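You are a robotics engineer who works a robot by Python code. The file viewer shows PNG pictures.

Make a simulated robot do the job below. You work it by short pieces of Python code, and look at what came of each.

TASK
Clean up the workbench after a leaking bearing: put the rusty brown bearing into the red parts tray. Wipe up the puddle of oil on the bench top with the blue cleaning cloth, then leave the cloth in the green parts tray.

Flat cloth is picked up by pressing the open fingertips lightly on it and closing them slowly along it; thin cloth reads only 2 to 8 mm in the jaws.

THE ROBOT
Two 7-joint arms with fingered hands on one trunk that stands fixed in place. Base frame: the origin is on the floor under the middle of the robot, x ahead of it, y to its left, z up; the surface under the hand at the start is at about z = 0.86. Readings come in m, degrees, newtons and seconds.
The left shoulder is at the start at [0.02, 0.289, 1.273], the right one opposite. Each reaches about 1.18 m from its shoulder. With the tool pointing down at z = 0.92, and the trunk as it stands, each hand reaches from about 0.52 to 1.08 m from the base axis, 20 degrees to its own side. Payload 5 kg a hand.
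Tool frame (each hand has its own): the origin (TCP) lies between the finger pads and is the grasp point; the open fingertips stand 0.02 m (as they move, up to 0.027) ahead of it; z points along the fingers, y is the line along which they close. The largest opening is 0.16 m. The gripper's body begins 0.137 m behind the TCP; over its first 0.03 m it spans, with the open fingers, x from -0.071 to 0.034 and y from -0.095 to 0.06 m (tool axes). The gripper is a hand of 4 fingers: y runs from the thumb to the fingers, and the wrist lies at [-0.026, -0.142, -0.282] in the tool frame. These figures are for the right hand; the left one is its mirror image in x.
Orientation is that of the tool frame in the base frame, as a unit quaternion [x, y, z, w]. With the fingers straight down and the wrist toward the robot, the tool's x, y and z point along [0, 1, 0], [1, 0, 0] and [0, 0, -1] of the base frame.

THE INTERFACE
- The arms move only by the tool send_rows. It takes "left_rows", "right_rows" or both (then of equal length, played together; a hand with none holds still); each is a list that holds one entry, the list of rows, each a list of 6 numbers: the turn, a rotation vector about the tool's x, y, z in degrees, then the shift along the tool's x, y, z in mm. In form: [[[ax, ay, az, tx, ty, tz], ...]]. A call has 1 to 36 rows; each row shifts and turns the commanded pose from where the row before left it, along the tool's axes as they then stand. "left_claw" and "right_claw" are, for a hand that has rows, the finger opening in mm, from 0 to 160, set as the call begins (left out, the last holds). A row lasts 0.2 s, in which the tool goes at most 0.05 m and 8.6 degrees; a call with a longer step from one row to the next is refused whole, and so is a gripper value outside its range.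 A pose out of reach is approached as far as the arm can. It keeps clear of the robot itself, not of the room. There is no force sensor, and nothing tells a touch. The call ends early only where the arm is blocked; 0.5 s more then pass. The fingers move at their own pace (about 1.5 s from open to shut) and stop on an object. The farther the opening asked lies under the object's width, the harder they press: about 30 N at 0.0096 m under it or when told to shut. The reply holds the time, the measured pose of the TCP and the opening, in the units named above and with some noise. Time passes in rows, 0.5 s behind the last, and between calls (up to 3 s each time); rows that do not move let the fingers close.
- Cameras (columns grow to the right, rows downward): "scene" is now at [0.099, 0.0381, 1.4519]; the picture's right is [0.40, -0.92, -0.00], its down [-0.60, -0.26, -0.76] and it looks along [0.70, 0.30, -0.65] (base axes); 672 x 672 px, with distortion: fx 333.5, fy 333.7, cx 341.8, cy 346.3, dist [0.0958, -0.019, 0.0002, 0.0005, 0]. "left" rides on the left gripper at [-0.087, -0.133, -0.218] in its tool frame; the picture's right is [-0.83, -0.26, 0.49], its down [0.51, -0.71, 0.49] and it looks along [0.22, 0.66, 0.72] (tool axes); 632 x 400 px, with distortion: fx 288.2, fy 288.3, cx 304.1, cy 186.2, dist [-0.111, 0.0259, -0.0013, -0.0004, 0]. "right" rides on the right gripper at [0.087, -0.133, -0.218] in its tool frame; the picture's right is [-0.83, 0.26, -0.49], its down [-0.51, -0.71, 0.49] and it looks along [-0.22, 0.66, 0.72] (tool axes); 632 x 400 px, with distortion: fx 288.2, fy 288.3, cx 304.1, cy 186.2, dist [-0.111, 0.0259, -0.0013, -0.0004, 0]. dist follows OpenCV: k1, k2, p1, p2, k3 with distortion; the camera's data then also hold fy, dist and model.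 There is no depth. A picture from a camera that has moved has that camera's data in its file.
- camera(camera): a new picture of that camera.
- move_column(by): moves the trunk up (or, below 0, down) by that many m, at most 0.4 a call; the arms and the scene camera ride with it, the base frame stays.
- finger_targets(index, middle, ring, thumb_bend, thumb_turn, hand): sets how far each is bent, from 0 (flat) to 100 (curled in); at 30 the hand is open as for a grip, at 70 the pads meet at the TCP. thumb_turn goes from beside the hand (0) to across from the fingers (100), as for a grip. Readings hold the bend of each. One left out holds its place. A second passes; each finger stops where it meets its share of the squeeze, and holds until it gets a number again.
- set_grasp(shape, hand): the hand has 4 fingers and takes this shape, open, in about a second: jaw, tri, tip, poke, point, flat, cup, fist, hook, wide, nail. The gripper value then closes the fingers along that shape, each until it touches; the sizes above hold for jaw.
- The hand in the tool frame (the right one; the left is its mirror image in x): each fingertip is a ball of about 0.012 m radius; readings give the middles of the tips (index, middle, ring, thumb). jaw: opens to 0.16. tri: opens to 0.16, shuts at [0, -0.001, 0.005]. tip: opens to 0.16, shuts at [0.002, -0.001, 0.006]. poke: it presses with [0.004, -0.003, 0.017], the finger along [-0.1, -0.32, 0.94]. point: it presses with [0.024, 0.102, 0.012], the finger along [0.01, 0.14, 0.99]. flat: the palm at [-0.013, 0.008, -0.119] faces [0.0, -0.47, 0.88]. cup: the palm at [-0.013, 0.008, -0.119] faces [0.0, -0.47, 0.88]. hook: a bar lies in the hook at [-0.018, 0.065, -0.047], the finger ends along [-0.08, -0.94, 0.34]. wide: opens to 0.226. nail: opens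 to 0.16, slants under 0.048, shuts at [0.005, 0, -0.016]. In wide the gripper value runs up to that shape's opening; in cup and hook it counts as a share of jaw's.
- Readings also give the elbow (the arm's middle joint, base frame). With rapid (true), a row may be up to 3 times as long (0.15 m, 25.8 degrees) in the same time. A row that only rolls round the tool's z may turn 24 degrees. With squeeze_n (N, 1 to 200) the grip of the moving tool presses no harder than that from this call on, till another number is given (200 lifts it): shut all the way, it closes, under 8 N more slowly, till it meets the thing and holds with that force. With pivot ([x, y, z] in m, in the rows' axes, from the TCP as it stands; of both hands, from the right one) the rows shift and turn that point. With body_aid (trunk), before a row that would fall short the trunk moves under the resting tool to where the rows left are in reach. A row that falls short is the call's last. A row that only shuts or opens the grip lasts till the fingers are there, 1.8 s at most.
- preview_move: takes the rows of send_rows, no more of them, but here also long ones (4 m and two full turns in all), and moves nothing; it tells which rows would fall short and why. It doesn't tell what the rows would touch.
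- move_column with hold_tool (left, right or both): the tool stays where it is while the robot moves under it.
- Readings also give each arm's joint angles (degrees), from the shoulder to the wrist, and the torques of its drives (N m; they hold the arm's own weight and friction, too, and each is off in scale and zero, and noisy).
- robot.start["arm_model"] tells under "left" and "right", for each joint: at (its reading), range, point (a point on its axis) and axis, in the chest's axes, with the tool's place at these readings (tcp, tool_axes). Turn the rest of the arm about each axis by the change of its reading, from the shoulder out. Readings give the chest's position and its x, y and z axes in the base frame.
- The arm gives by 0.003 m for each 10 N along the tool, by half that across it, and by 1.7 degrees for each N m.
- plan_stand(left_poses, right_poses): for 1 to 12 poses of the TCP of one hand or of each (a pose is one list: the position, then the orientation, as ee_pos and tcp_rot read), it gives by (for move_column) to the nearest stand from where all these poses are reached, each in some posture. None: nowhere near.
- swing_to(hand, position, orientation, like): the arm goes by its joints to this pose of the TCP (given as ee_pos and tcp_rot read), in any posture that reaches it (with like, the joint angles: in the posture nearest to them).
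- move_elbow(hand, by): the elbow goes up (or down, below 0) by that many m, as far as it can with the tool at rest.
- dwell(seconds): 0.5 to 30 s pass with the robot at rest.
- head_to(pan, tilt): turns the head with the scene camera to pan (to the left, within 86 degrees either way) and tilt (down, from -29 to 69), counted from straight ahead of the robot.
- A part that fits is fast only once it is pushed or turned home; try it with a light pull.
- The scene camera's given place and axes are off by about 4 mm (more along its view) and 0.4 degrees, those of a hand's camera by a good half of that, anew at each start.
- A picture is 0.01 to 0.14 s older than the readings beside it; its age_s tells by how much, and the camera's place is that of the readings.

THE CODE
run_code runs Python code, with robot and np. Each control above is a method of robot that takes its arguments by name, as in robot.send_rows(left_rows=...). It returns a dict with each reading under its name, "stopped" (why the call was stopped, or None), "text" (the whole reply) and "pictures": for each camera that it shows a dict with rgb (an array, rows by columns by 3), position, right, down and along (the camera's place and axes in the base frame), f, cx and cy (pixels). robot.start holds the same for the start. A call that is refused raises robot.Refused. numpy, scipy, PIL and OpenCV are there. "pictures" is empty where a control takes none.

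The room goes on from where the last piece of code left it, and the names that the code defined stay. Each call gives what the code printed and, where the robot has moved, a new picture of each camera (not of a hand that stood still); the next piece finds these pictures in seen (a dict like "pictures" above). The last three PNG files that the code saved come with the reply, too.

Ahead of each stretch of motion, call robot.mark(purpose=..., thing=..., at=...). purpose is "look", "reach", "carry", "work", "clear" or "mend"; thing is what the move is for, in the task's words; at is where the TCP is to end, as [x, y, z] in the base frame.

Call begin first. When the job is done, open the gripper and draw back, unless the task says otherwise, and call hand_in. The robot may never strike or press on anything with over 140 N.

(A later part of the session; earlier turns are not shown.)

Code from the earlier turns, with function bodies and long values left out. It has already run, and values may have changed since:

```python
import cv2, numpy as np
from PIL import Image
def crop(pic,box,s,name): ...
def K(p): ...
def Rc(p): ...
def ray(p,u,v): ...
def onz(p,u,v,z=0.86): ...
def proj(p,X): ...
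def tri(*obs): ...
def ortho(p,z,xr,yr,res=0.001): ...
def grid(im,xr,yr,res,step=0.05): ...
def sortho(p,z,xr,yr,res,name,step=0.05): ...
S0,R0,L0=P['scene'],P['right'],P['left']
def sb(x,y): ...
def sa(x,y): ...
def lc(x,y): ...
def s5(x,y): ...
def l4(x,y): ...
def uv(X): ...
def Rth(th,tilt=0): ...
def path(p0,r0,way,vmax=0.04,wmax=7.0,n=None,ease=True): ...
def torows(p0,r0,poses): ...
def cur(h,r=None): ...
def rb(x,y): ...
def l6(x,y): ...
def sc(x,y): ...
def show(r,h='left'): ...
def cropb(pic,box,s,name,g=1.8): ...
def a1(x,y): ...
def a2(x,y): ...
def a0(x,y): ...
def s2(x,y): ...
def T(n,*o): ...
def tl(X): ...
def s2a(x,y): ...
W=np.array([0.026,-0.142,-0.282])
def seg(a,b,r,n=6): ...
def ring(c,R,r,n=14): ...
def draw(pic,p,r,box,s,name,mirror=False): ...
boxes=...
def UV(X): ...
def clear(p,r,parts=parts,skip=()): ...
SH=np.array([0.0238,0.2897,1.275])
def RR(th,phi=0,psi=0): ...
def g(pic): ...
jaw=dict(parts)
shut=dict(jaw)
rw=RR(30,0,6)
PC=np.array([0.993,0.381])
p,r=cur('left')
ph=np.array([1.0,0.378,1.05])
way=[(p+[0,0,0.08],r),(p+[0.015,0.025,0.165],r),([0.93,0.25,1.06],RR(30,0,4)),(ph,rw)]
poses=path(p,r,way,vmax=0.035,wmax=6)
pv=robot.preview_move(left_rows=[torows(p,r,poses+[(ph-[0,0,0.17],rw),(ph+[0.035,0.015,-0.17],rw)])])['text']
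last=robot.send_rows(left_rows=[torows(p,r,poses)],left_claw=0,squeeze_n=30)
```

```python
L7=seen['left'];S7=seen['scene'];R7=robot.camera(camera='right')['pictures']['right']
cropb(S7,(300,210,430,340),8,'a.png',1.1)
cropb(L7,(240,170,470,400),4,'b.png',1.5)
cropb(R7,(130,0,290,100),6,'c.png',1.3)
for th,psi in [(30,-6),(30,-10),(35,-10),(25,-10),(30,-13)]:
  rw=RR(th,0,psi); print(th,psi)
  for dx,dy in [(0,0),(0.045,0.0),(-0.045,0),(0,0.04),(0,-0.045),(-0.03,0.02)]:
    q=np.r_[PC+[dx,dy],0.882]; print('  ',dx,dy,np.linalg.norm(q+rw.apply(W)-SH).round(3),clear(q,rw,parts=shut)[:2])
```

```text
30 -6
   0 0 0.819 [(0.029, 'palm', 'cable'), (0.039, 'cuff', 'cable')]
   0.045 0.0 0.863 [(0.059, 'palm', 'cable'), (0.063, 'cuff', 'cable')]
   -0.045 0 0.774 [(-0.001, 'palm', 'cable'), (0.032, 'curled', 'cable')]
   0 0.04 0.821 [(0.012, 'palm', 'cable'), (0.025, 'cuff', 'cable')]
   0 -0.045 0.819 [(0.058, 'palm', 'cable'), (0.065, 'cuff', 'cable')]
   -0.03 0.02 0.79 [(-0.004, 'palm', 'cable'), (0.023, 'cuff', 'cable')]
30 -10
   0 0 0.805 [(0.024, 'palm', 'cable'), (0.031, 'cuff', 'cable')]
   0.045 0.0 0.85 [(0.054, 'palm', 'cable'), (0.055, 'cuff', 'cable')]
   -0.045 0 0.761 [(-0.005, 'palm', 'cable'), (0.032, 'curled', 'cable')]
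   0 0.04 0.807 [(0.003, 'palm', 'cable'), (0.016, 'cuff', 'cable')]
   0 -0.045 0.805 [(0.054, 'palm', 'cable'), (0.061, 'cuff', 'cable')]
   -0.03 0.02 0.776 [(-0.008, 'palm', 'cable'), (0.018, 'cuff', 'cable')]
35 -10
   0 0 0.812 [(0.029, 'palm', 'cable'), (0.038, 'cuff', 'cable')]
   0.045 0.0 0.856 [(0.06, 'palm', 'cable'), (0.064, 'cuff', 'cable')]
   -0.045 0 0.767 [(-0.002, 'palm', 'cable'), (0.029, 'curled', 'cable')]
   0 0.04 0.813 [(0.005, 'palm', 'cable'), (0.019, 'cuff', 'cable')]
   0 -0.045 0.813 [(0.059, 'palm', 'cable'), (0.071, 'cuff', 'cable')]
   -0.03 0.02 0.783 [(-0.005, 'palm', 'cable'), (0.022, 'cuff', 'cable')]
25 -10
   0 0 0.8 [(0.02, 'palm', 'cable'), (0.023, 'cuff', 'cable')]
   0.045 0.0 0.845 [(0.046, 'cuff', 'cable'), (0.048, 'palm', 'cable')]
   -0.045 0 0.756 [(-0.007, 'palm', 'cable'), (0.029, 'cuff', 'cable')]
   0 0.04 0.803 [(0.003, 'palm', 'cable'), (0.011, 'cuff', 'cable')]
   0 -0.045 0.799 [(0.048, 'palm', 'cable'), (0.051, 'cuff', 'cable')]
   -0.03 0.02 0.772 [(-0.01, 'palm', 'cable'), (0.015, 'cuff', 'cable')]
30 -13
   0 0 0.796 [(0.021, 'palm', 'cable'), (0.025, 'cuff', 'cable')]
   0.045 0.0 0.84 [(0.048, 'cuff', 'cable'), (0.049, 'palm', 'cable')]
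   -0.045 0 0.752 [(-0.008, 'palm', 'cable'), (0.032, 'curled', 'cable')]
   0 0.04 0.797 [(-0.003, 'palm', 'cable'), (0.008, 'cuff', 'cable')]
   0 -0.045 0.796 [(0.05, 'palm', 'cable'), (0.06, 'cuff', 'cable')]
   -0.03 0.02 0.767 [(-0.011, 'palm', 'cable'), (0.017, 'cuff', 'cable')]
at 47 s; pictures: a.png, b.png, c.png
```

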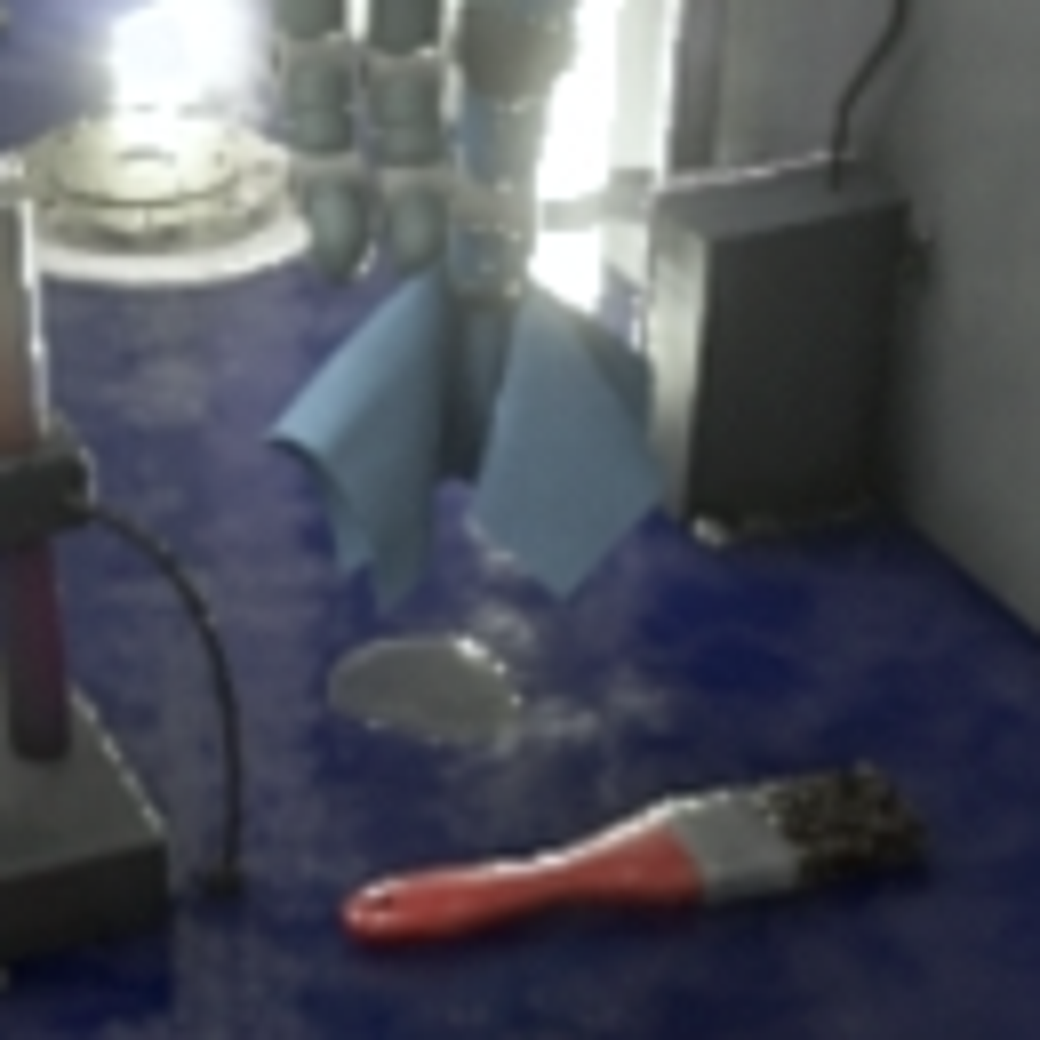

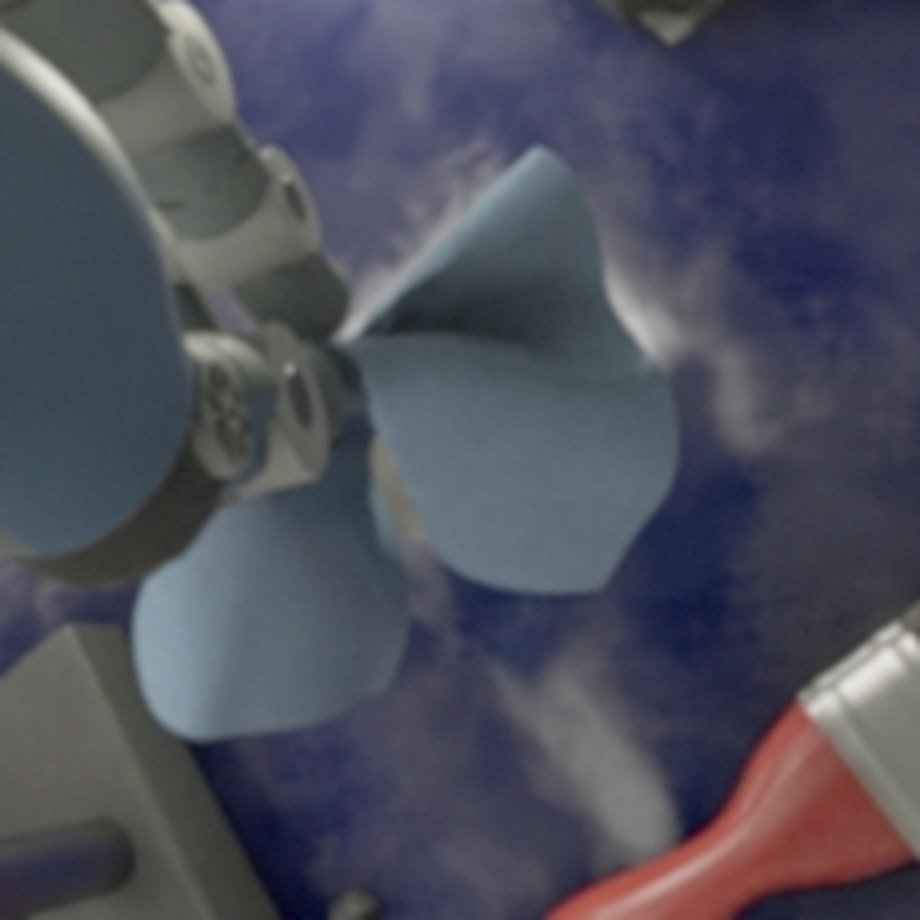

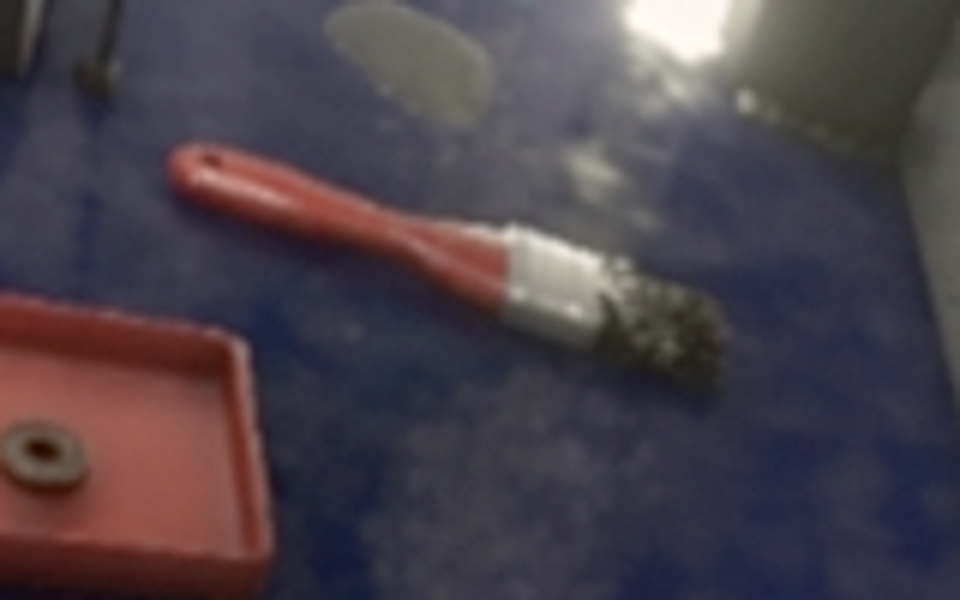

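```python
# cable: match the curve in the scene picture against the curve in the first left picture
cs=[(640,265),(700,295),(750,345),(785,420),(802,520),(800,610)]
cl=np.array([(590,335),(650,298),(720,290),(790,308),(860,365),(920,450),(965,540),(1000,640)],float)
cl=np.vstack([np.linspace(a,b,30) for a,b in zip(cl[:-1],cl[1:])])
cab=[]
for q in cs:
    best=min((tri(sb(*q),a0(*c)) for c in cl),key=lambda t:abs(t[1][0]-0.0035)+(1 if not 0.85<t[0][2]<1.05 or not 0.8<t[0][0]<0.9 else 0))
    cab.append(best[0]); print(uv(best[0]),best[1])
p,r=cur('left')
pv=robot.preview_move(left_rows=[[[0,0,0,0,0,0]]]); print(pv['text']); print((p+r.apply(np.array(last['left_fingertips']))).round(3))
sortho(R0,0.859,(0.90,1.10),(0.28,0.48),0.00025,'a.png',0.02)
```

```text
[ 0.908 -0.267  1.006] [0.0032, 0.0032]
[ 0.867 -0.275  1.007] [0.0035, 0.0035]
[ 0.879 -0.297  0.985] [0.0036, 0.0036]
[ 0.873 -0.307  0.956] [0.0036, 0.0036]
[ 0.871 -0.311  0.914] [0.0035, 0.0035]
[ 0.872 -0.31   0.874] [0.0036, 0.0036]
every row is in reach
left fingertips at the last pose, as now bent (base frame): [[0.997, 0.359, 1.043], [0.981, 0.383, 1.046], [0.971, 0.412, 1.047], [0.973, 0.356, 1.048]]
[[1.001 0.359 1.043]
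 [0.984 0.383 1.046]
 [0.975 0.412 1.048]
 [0.977 0.356 1.049]]
at 47 s; pictures: scene, a.png
```

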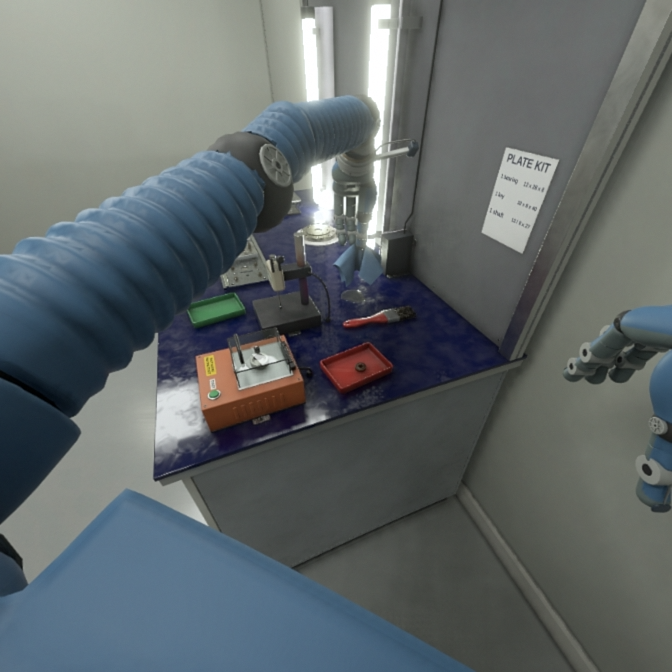

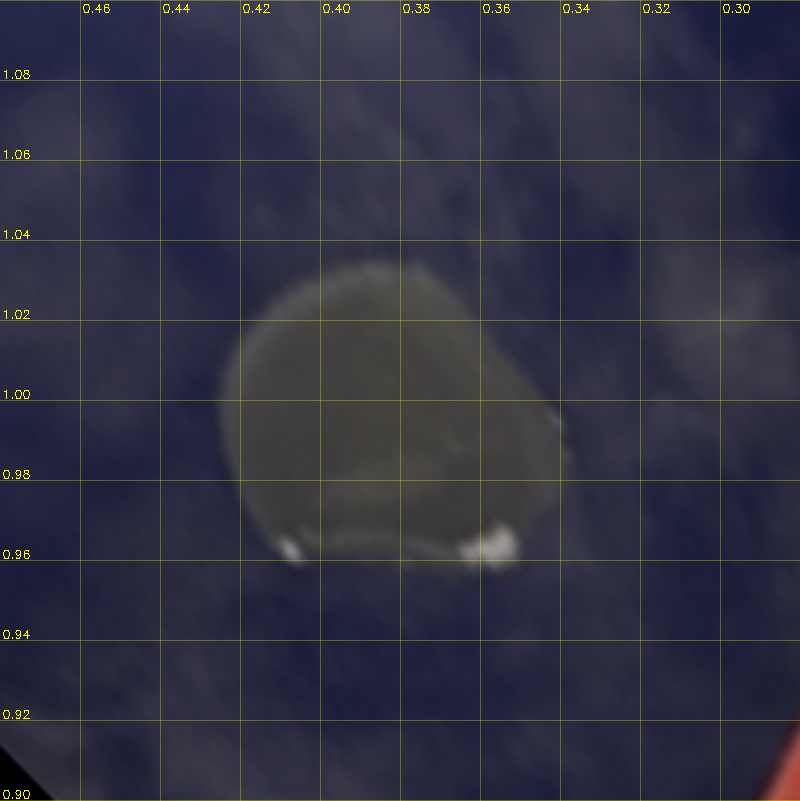

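```python
boxes['cable']=([0.86,-0.316,0.86],[0.89,-0.275,1.0]); boxes['cable2']=([0.86,-0.30,0.975],[0.935,-0.275,1.015])
PC=np.array([0.994,0.383]); rw=RR(32,0,-6); cp=np.array([0.002,-0.008,0])
def wp(dx,dy,z=0.879):
    o=rw.apply(cp); return np.array([PC[0]+dx-o[0],PC[1]+dy-o[1],z])
p,r=cur('left'); p=p+[-0.002,0,0]
poses=path(p,r,[(wp(0.004,0,0.99),RR(31,0,-1)),(wp(0.004,0,0.94),rw),(wp(0.004,0,0.897),rw)],vmax=0.025,wmax=4)+[(wp(0.004,0,z),rw) for z in (0.888,0.882,0.879)]
circ=[(wp(0.032*np.cos(a),0.034*np.sin(a)),rw) for a in np.linspace(0,2*np.pi,13)]
print(len(poses),min(clear(*q,parts=shut)[0] for q in poses+circ))
pv=robot.preview_move(left_rows=[torows(p,r,poses+circ)])['text'];print(pv)
assert pv.startswith('every row')
robot.mark(purpose='work',thing='puddle of oil',at=poses[-1][0].round(4).tolist())
last=robot.send_rows(left_rows=[torows(p,r,poses)])
show(last);print(poses[-1][0])
```

```text
11 (0.023, 'palm', 'cable2')
every row is in reach
left fingertips at the last pose, as now bent (base frame): [[1.042, 0.377, 0.873], [1.024, 0.4, 0.876], [1.013, 0.428, 0.878], [1.017, 0.373, 0.874]]
None 49.6 [1.0076, 0.3849, 0.8833] [0.485, 0.873, 0.048, 0.03] w 0.0008 [71.0, 73.0, 71.0, 64.0, 100.0]
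 tips [[-0.0108, 0.0019, 0.0064], [0.0186, -0.0014, 0.0031], [0.0479, 0.005, 0.0012], [-0.0003, -0.0201, 0.0035]]
 q [101.9, 5.5, 8.9, 42.7, -60.1, -30.5, 70.9]  tq [55.93, -0.43, 1.42, -18.2, -1.09, 1.13, 0.11] elbow [0.4598, 0.3265, 1.3322]
[1.00580706 0.38552003 0.879     ]
at 50 s; pictures: scene, left
```

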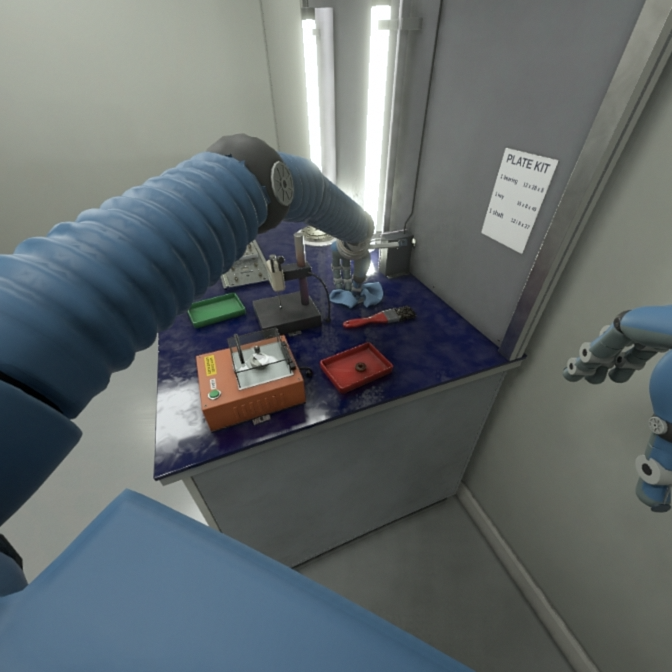

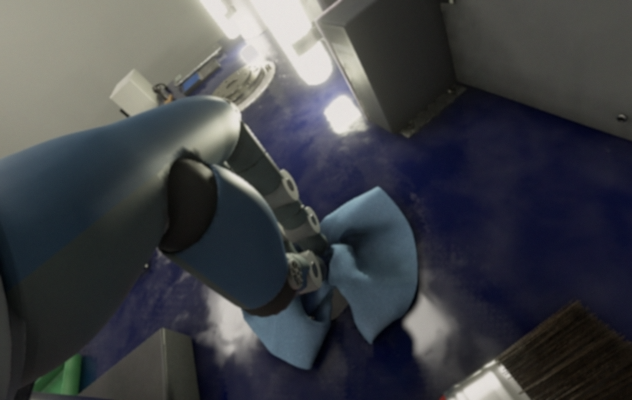

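```python
L8=seen['left']
cropb(L8,(230,170,440,390),4,'a.png',1.4)
c0=poses[-1][0]
angs=np.arange(1,29)*2*np.pi/12
rad=np.interp(np.arange(1,29),[0,2,16,24,28],[0.004,0.033,0.033,0.018,0.0])
pts=[(wp(rr*np.cos(a)*0.97,rr*np.sin(a)*1.05),rw) for a,rr in zip(angs,rad)]
print(min(clear(*q,parts=shut)[0] for q in pts))
rows=torows(c0,rw,pts)
pv=robot.preview_move(left_rows=[rows])['text'];print(pv)
assert pv.startswith('every row')
robot.mark(purpose='work',thing='puddle of oil',at=pts[-1][0].round(4).tolist())
last=robot.send_rows(left_rows=[rows])
show(last)
cropb(robot.camera(camera='left')['pictures']['left'],(230,170,440,390),4,'b.png',1.4)
cropb(robot.camera(camera='scene')['pictures']['scene'],(300,240,430,340),8,'c.png',1.1)
```

```text
(0.023, 'palm', 'cable2')
every row is in reach
left fingertips at the last pose, as now bent (base frame): [[1.01, 0.377, 0.873], [0.992, 0.4, 0.875], [0.981, 0.428, 0.878], [0.986, 0.374, 0.873]]
None 55.7 [1.0036, 0.3865, 0.8824] [0.487, 0.872, 0.048, 0.03] w 0.0006 [71.0, 72.0, 71.0, 64.0, 100.0]
 tips [[-0.0108, 0.0019, 0.0064], [0.0186, -0.0014, 0.0031], [0.0479, 0.005, 0.0012], [-0.0002, -0.0203, 0.0026]]
 q [103.1, 4.9, 6.7, 44.9, -59.4, -29.2, 72.1]  tq [57.19, -2.17, 2.41, -18.06, -0.8, 1.41, 0.25] elbow [0.46, 0.3226, 1.3396]
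at 56 s; pictures: scene, left, a.png, b.png, c.png
```

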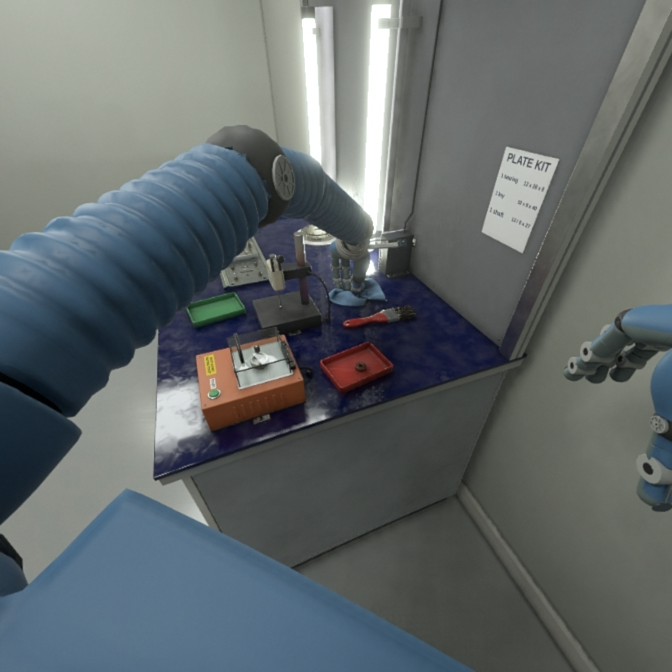

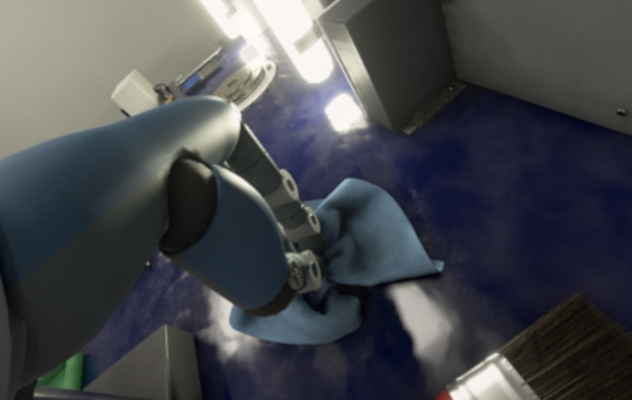

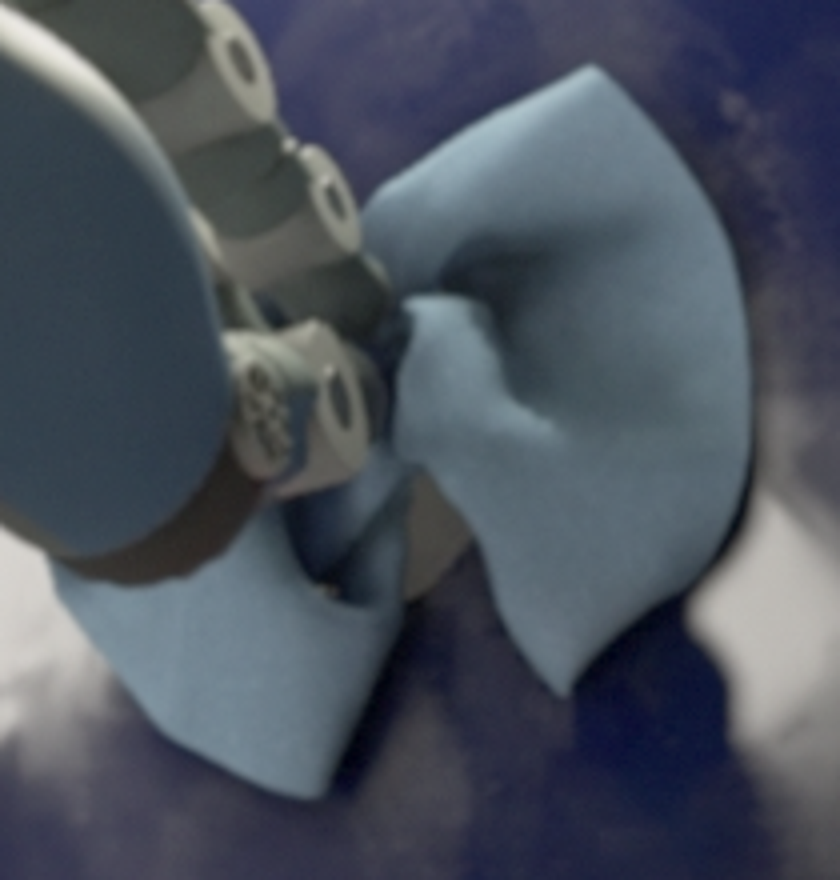

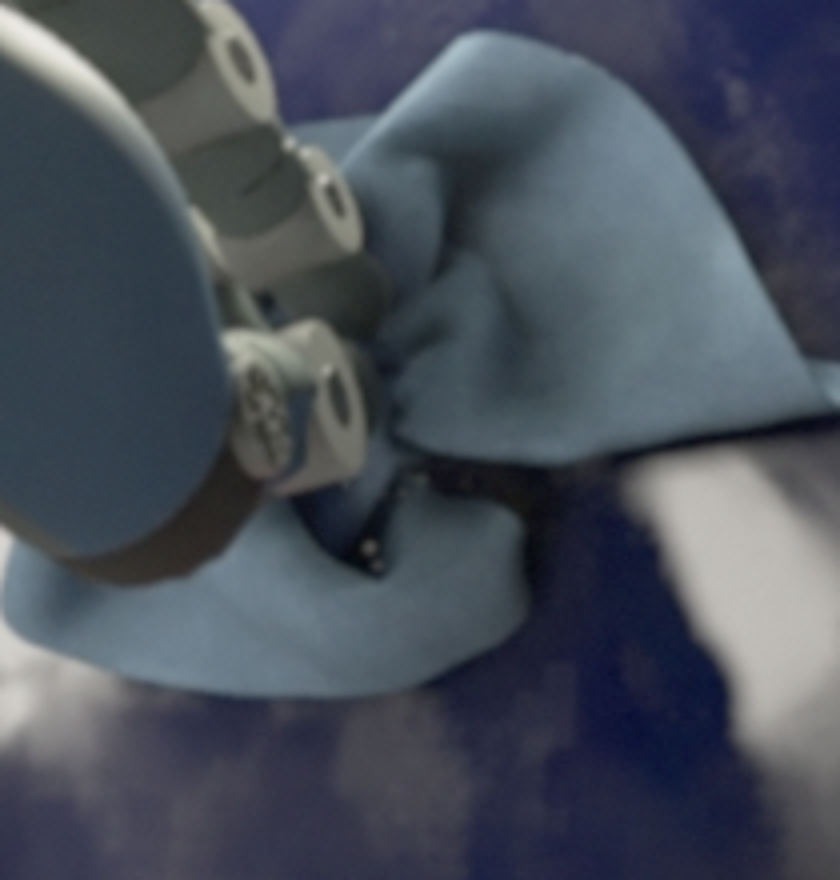

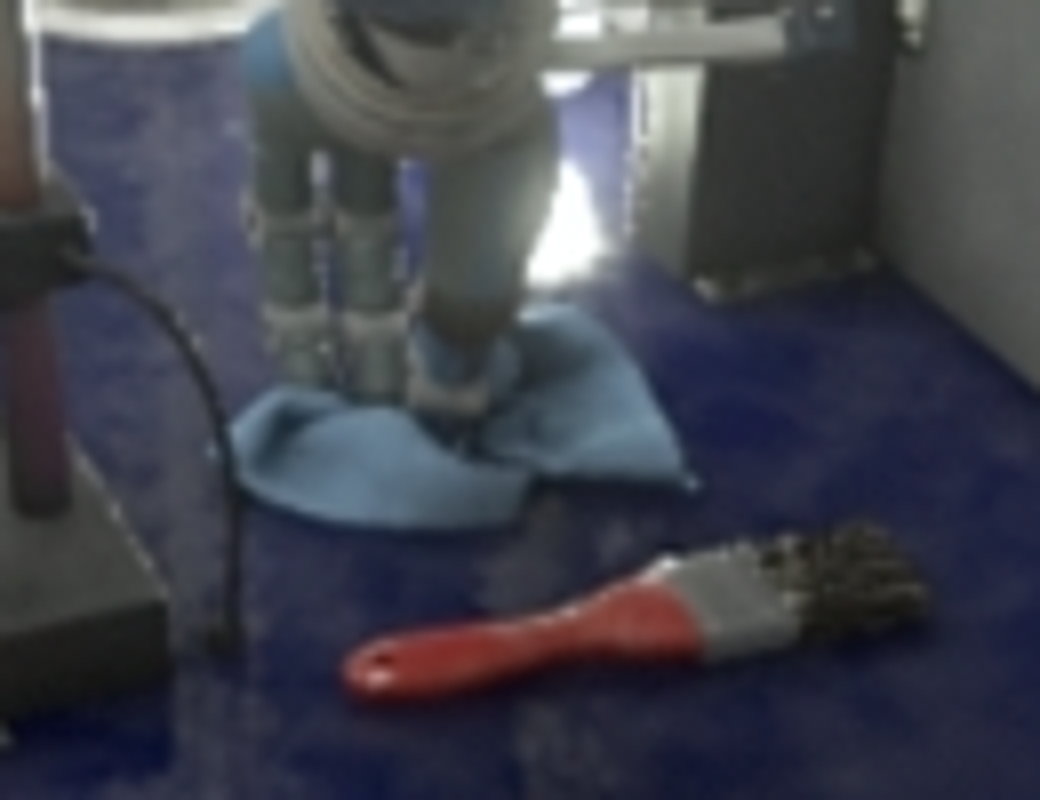

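```python
L9=seen['left']; R9=robot.camera(camera='right')['pictures']['right']
def stack(cam,n=4):
    ps=[robot.camera(camera=cam)['pictures'][cam] for _ in range(n)]
    q=dict(ps[-1]); q['rgb']=np.mean([np.asarray(a['rgb']).astype(float) for a in ps],0); return q
L9=stack('left')
cropb(L9,(295,260,395,340),10,'a.png',2.0)
cropb(R9,(140,0,260,70),9,'b.png',1.4)
def bright(p,g=1.8):
    q=dict(p); q['rgb']=(np.asarray(p['rgb']).astype(float)/255)**(1/g)*255; return q
sortho(bright(L9),0.859,(0.90,1.10),(0.28,0.48),0.00025,'c.png',0.02)
```

```text
at 56 s; pictures: a.png, b.png, c.png
```

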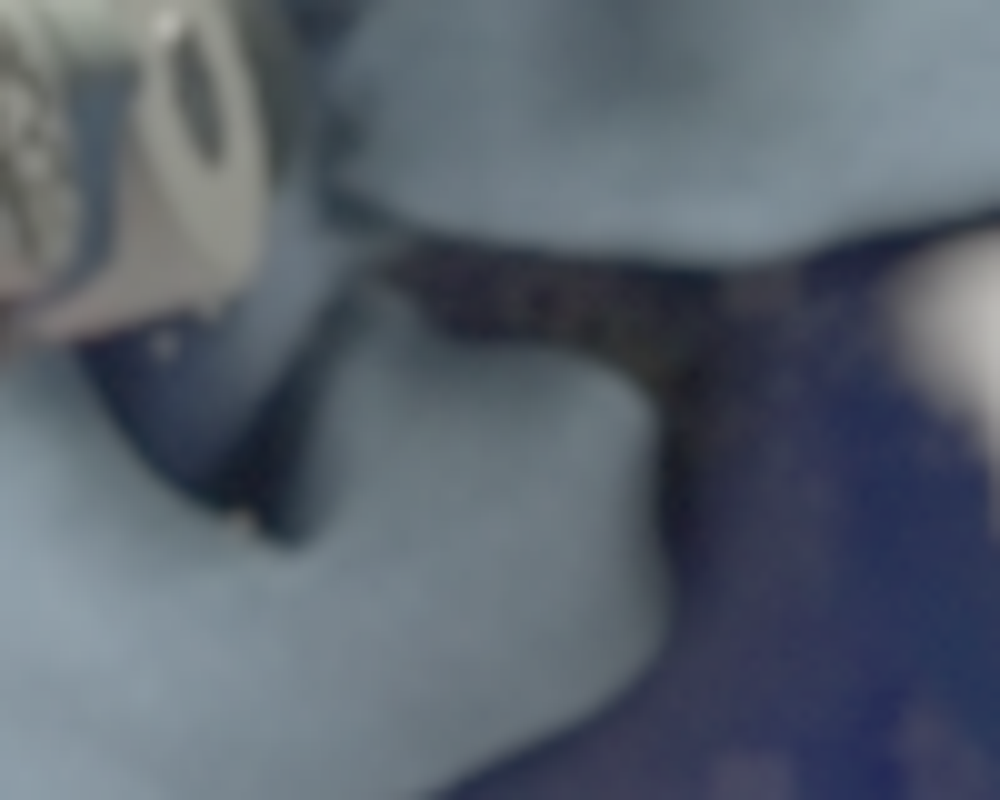

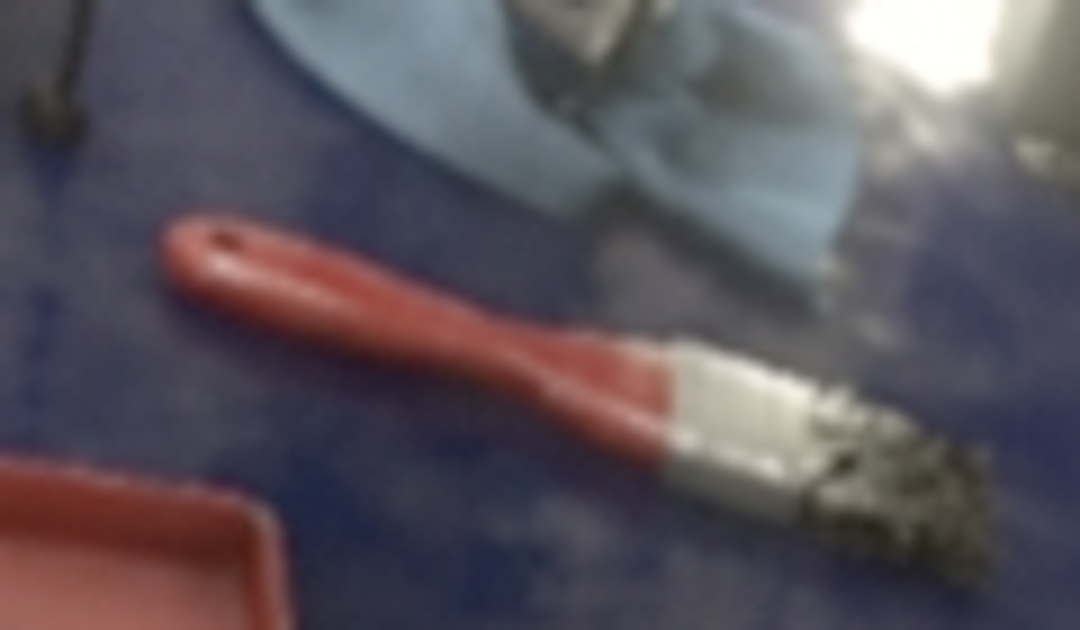

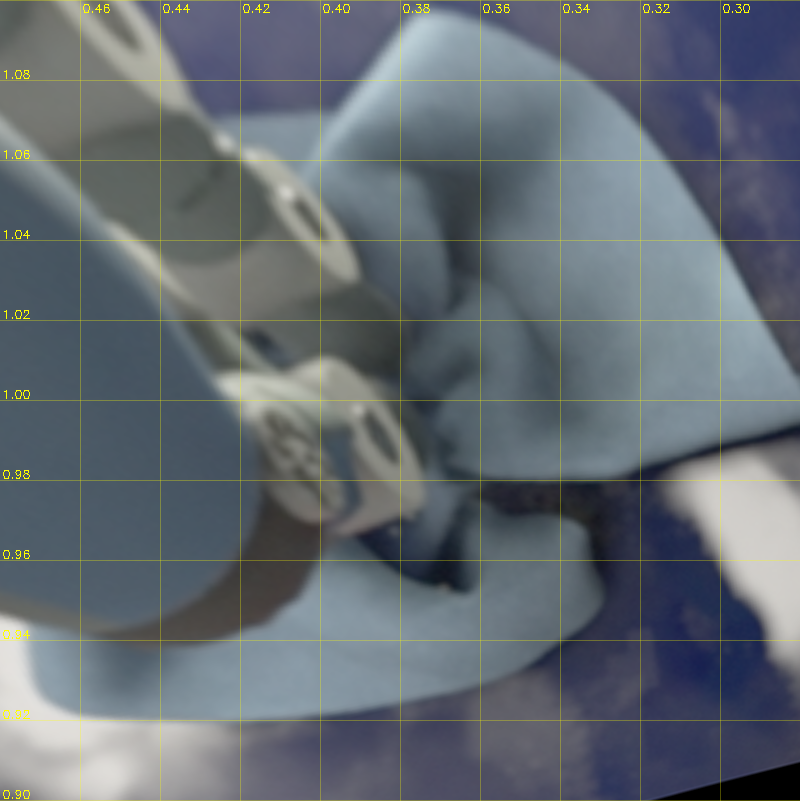

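```python
c1=pts[-1][0]
N=31
k=np.arange(1,N+1)
angs=np.radians(-60)-k*2*np.pi/14
rad=np.interp(k,[0,2,17,26,N],[0.0,1,1,0.55,0.0])
pts2=[]
for a,q in zip(angs,rad):
    dx=-0.002*q+0.041*q*np.cos(a); dy=-0.007*q+0.045*q*np.sin(a)
    rr_=RR(32,0,-6-2.5*dx/0.04); o=rr_.apply(cp)
    pts2.append((np.array([PC[0]+dx-o[0],PC[1]+dy-o[1],0.8785]),rr_))
print(min(clear(*q,parts=shut)[0] for q in pts2))
rows=torows(c1,rw,pts2); print(np.abs(rows).max(0))
pv=robot.preview_move(left_rows=[rows])['text'];print(pv)
assert pv.startswith('every row')
robot.mark(purpose='work',thing='puddle of oil',at=pts2[-1][0].round(4).tolist())
last=robot.send_rows(left_rows=[rows])
show(last)
L10=stack('left',2)
sortho(bright(L10),0.859,(0.88,1.12),(0.26,0.50),0.0003,'c.png',0.02)
```

```text
(0.019, 'palm', 'cable2')
[ 1.128  0.     0.    22.278 26.849  2.838]
every row is in reach
left fingertips at the last pose, as now bent (base frame): [[1.01, 0.377, 0.872], [0.992, 0.4, 0.875], [0.98, 0.428, 0.877], [0.985, 0.374, 0.874]]
None 62.9 [1.0046, 0.3837, 0.8818] [0.484, 0.874, 0.047, 0.029] w 0.0006 [71.0, 72.0, 71.0, 64.0, 100.0]
 tips [[-0.0108, 0.0019, 0.0064], [0.0186, -0.0014, 0.0031], [0.0479, 0.005, 0.0012], [-0.0002, -0.0203, 0.0026]]
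 q [102.5, 5.9, 10.1, 44.0, -62.6, -30.9, 72.8]  tq [55.3, 2.01, 0.2, -17.77, -1.69, 0.49, 0.03] elbow [0.4626, 0.3295, 1.3354]
at 63 s; pictures: scene, left, c.png
```

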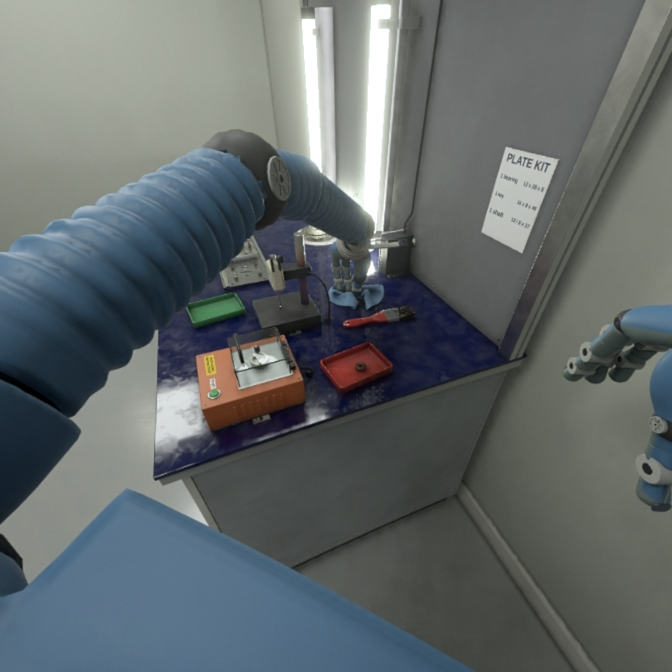

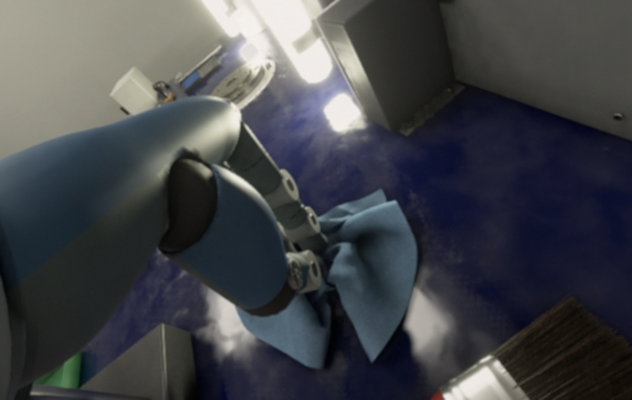

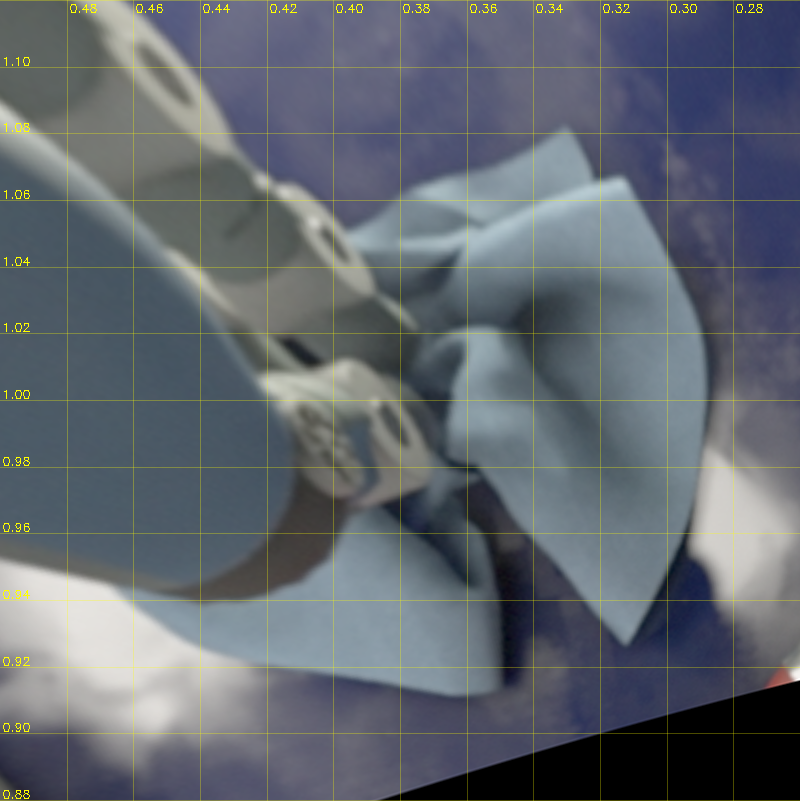

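```python
p,r=pts2[-1]
q=np.array([1.01,0.42,1.10]); rq=RR(28,0,-12)
poses=path(p,r,[(p+[0,0,0.09],RR(32,0,-7)),(q,rq)],vmax=0.035,wmax=4)
print(len(poses),min(clear(*x,parts=shut)[0] for x in poses))
rows=torows(p,r,poses)
pv=robot.preview_move(left_rows=[rows])['text'];print(pv)
assert pv.startswith('every row')
robot.mark(purpose='carry',thing='blue cleaning cloth',at=q.tolist())
last=robot.send_rows(left_rows=[rows])
show(last)
S11=stack('scene',3);R11=stack('right',3);L11=stack('left',3)
def pair(a,b,box,s,name,g=1.1):
    ims=[]
    for p_ in (a,b):
        x=(np.clip(np.asarray(p_['rgb']).astype(float)/255,0,1)**(1/g)*255).astype(np.uint8)
        ims.append(np.array(Image.fromarray(x).crop(box).resize(((box[2]-box[0])*s,(box[3]-box[1])*s),Image.BICUBIC)))
    Image.fromarray(np.vstack(ims)).save(name)
pair(S7,S11,(310,270,420,335),9,'a.png'); pair(R7,R11,(140,0,270,60),8,'b.png',1.3)
sortho(bright(L11),0.859,(0.84,1.16),(0.22,0.54),0.0004,'c.png',0.04)
```

```text
8 (0.059, 'palm', 'cable2')
every row is in reach
left fingertips at the last pose, as now bent (base frame): [[1.016, 0.412, 1.094], [0.998, 0.436, 1.096], [0.989, 0.465, 1.099], [0.99, 0.411, 1.093]]
None 65.8 [1.0069, 0.4203, 1.1001] [0.512, 0.852, 0.091, 0.059] w 0.0006 [71.0, 72.0, 71.0, 64.0, 100.0]
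 tips [[-0.0114, 0.004, 0.0058], [0.0186, -0.0014, 0.0031], [0.0479, 0.005, 0.0012], [-0.0002, -0.0203, 0.0026]]
 q [122.1, 9.6, 9.2, 55.5, -61.7, -30.7, 64.4]  tq [60.18, -4.11, 3.62, -23.17, -1.65, 1.95, 0.3] elbow [0.4126, 0.3584, 1.4791]
at 68 s; pictures: scene, left, a.png, b.png, c.png
```

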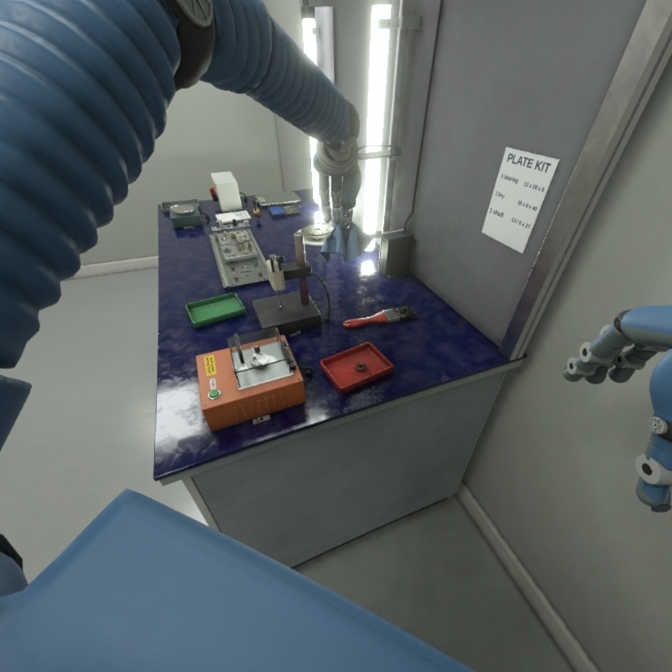

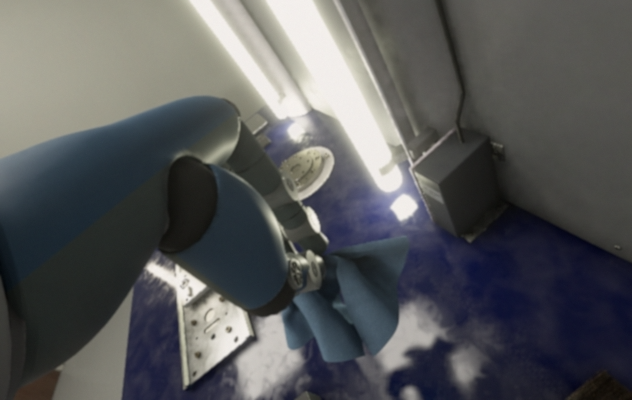

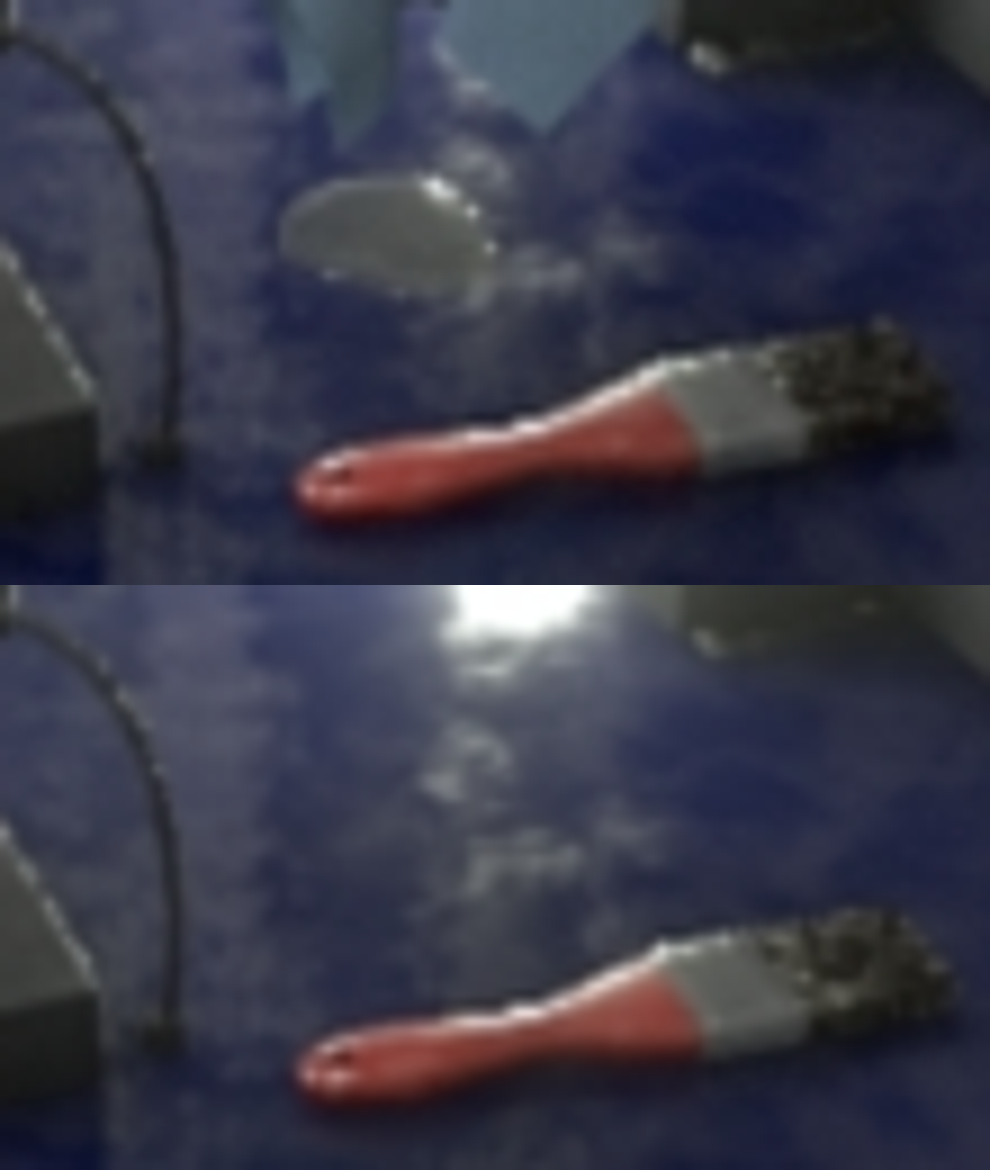

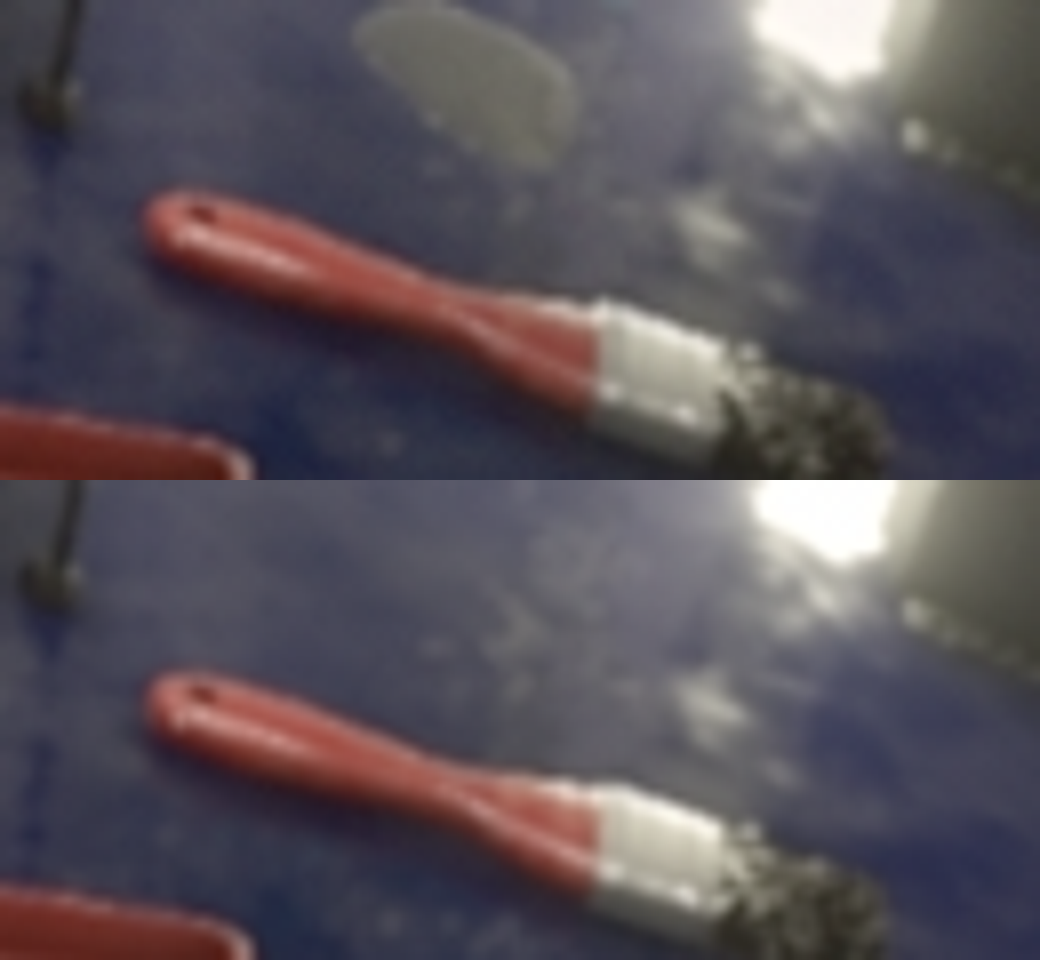

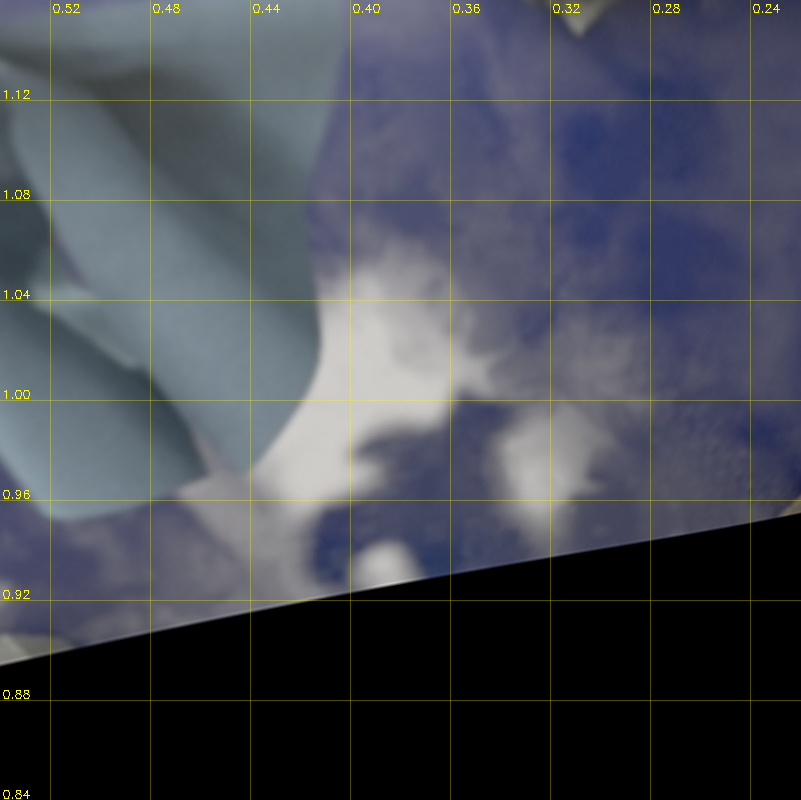

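```python
cropb(S11,(305,205,385,275),10,'a.png',1.2)
sortho(S11,0.877,(0.60,0.88),(0.60,0.88),0.00035,'b.png',0.02)
cropb(L11,(260,215,430,385),5,'c.png',1.5)
G=np.array([0.735,0.733])
for th in (40,48,56):
  for psi in (0,-6):
    r_=RR(th,0,psi); print(th,psi,clear(np.r_[G,0.89],r_,parts=shut)[:3])
```

```text
40 0 [(0.073, 'cam', 'posts'), (0.074, 'cam', 'lever2'), (0.08, 'cam', 'lever1')]
40 -6 [(0.072, 'cam', 'lever2'), (0.072, 'cam', 'posts'), (0.078, 'cam', 'lever1')]
48 0 [(0.056, 'cam', 'posts'), (0.059, 'cam', 'lever2'), (0.061, 'cam', 'lever1')]
48 -6 [(0.048, 'cam', 'lever2'), (0.049, 'cam', 'posts'), (0.054, 'cam', 'lever1')]
56 0 [(0.043, 'cam', 'posts'), (0.046, 'cam', 'lever1'), (0.05, 'bracket', 'posts')]
56 -6 [(0.03, 'cam', 'posts'), (0.032, 'cam', 'lever1'), (0.032, 'cam', 'lever2')]
at 68 s; pictures: a.png, b.png, c.png
```

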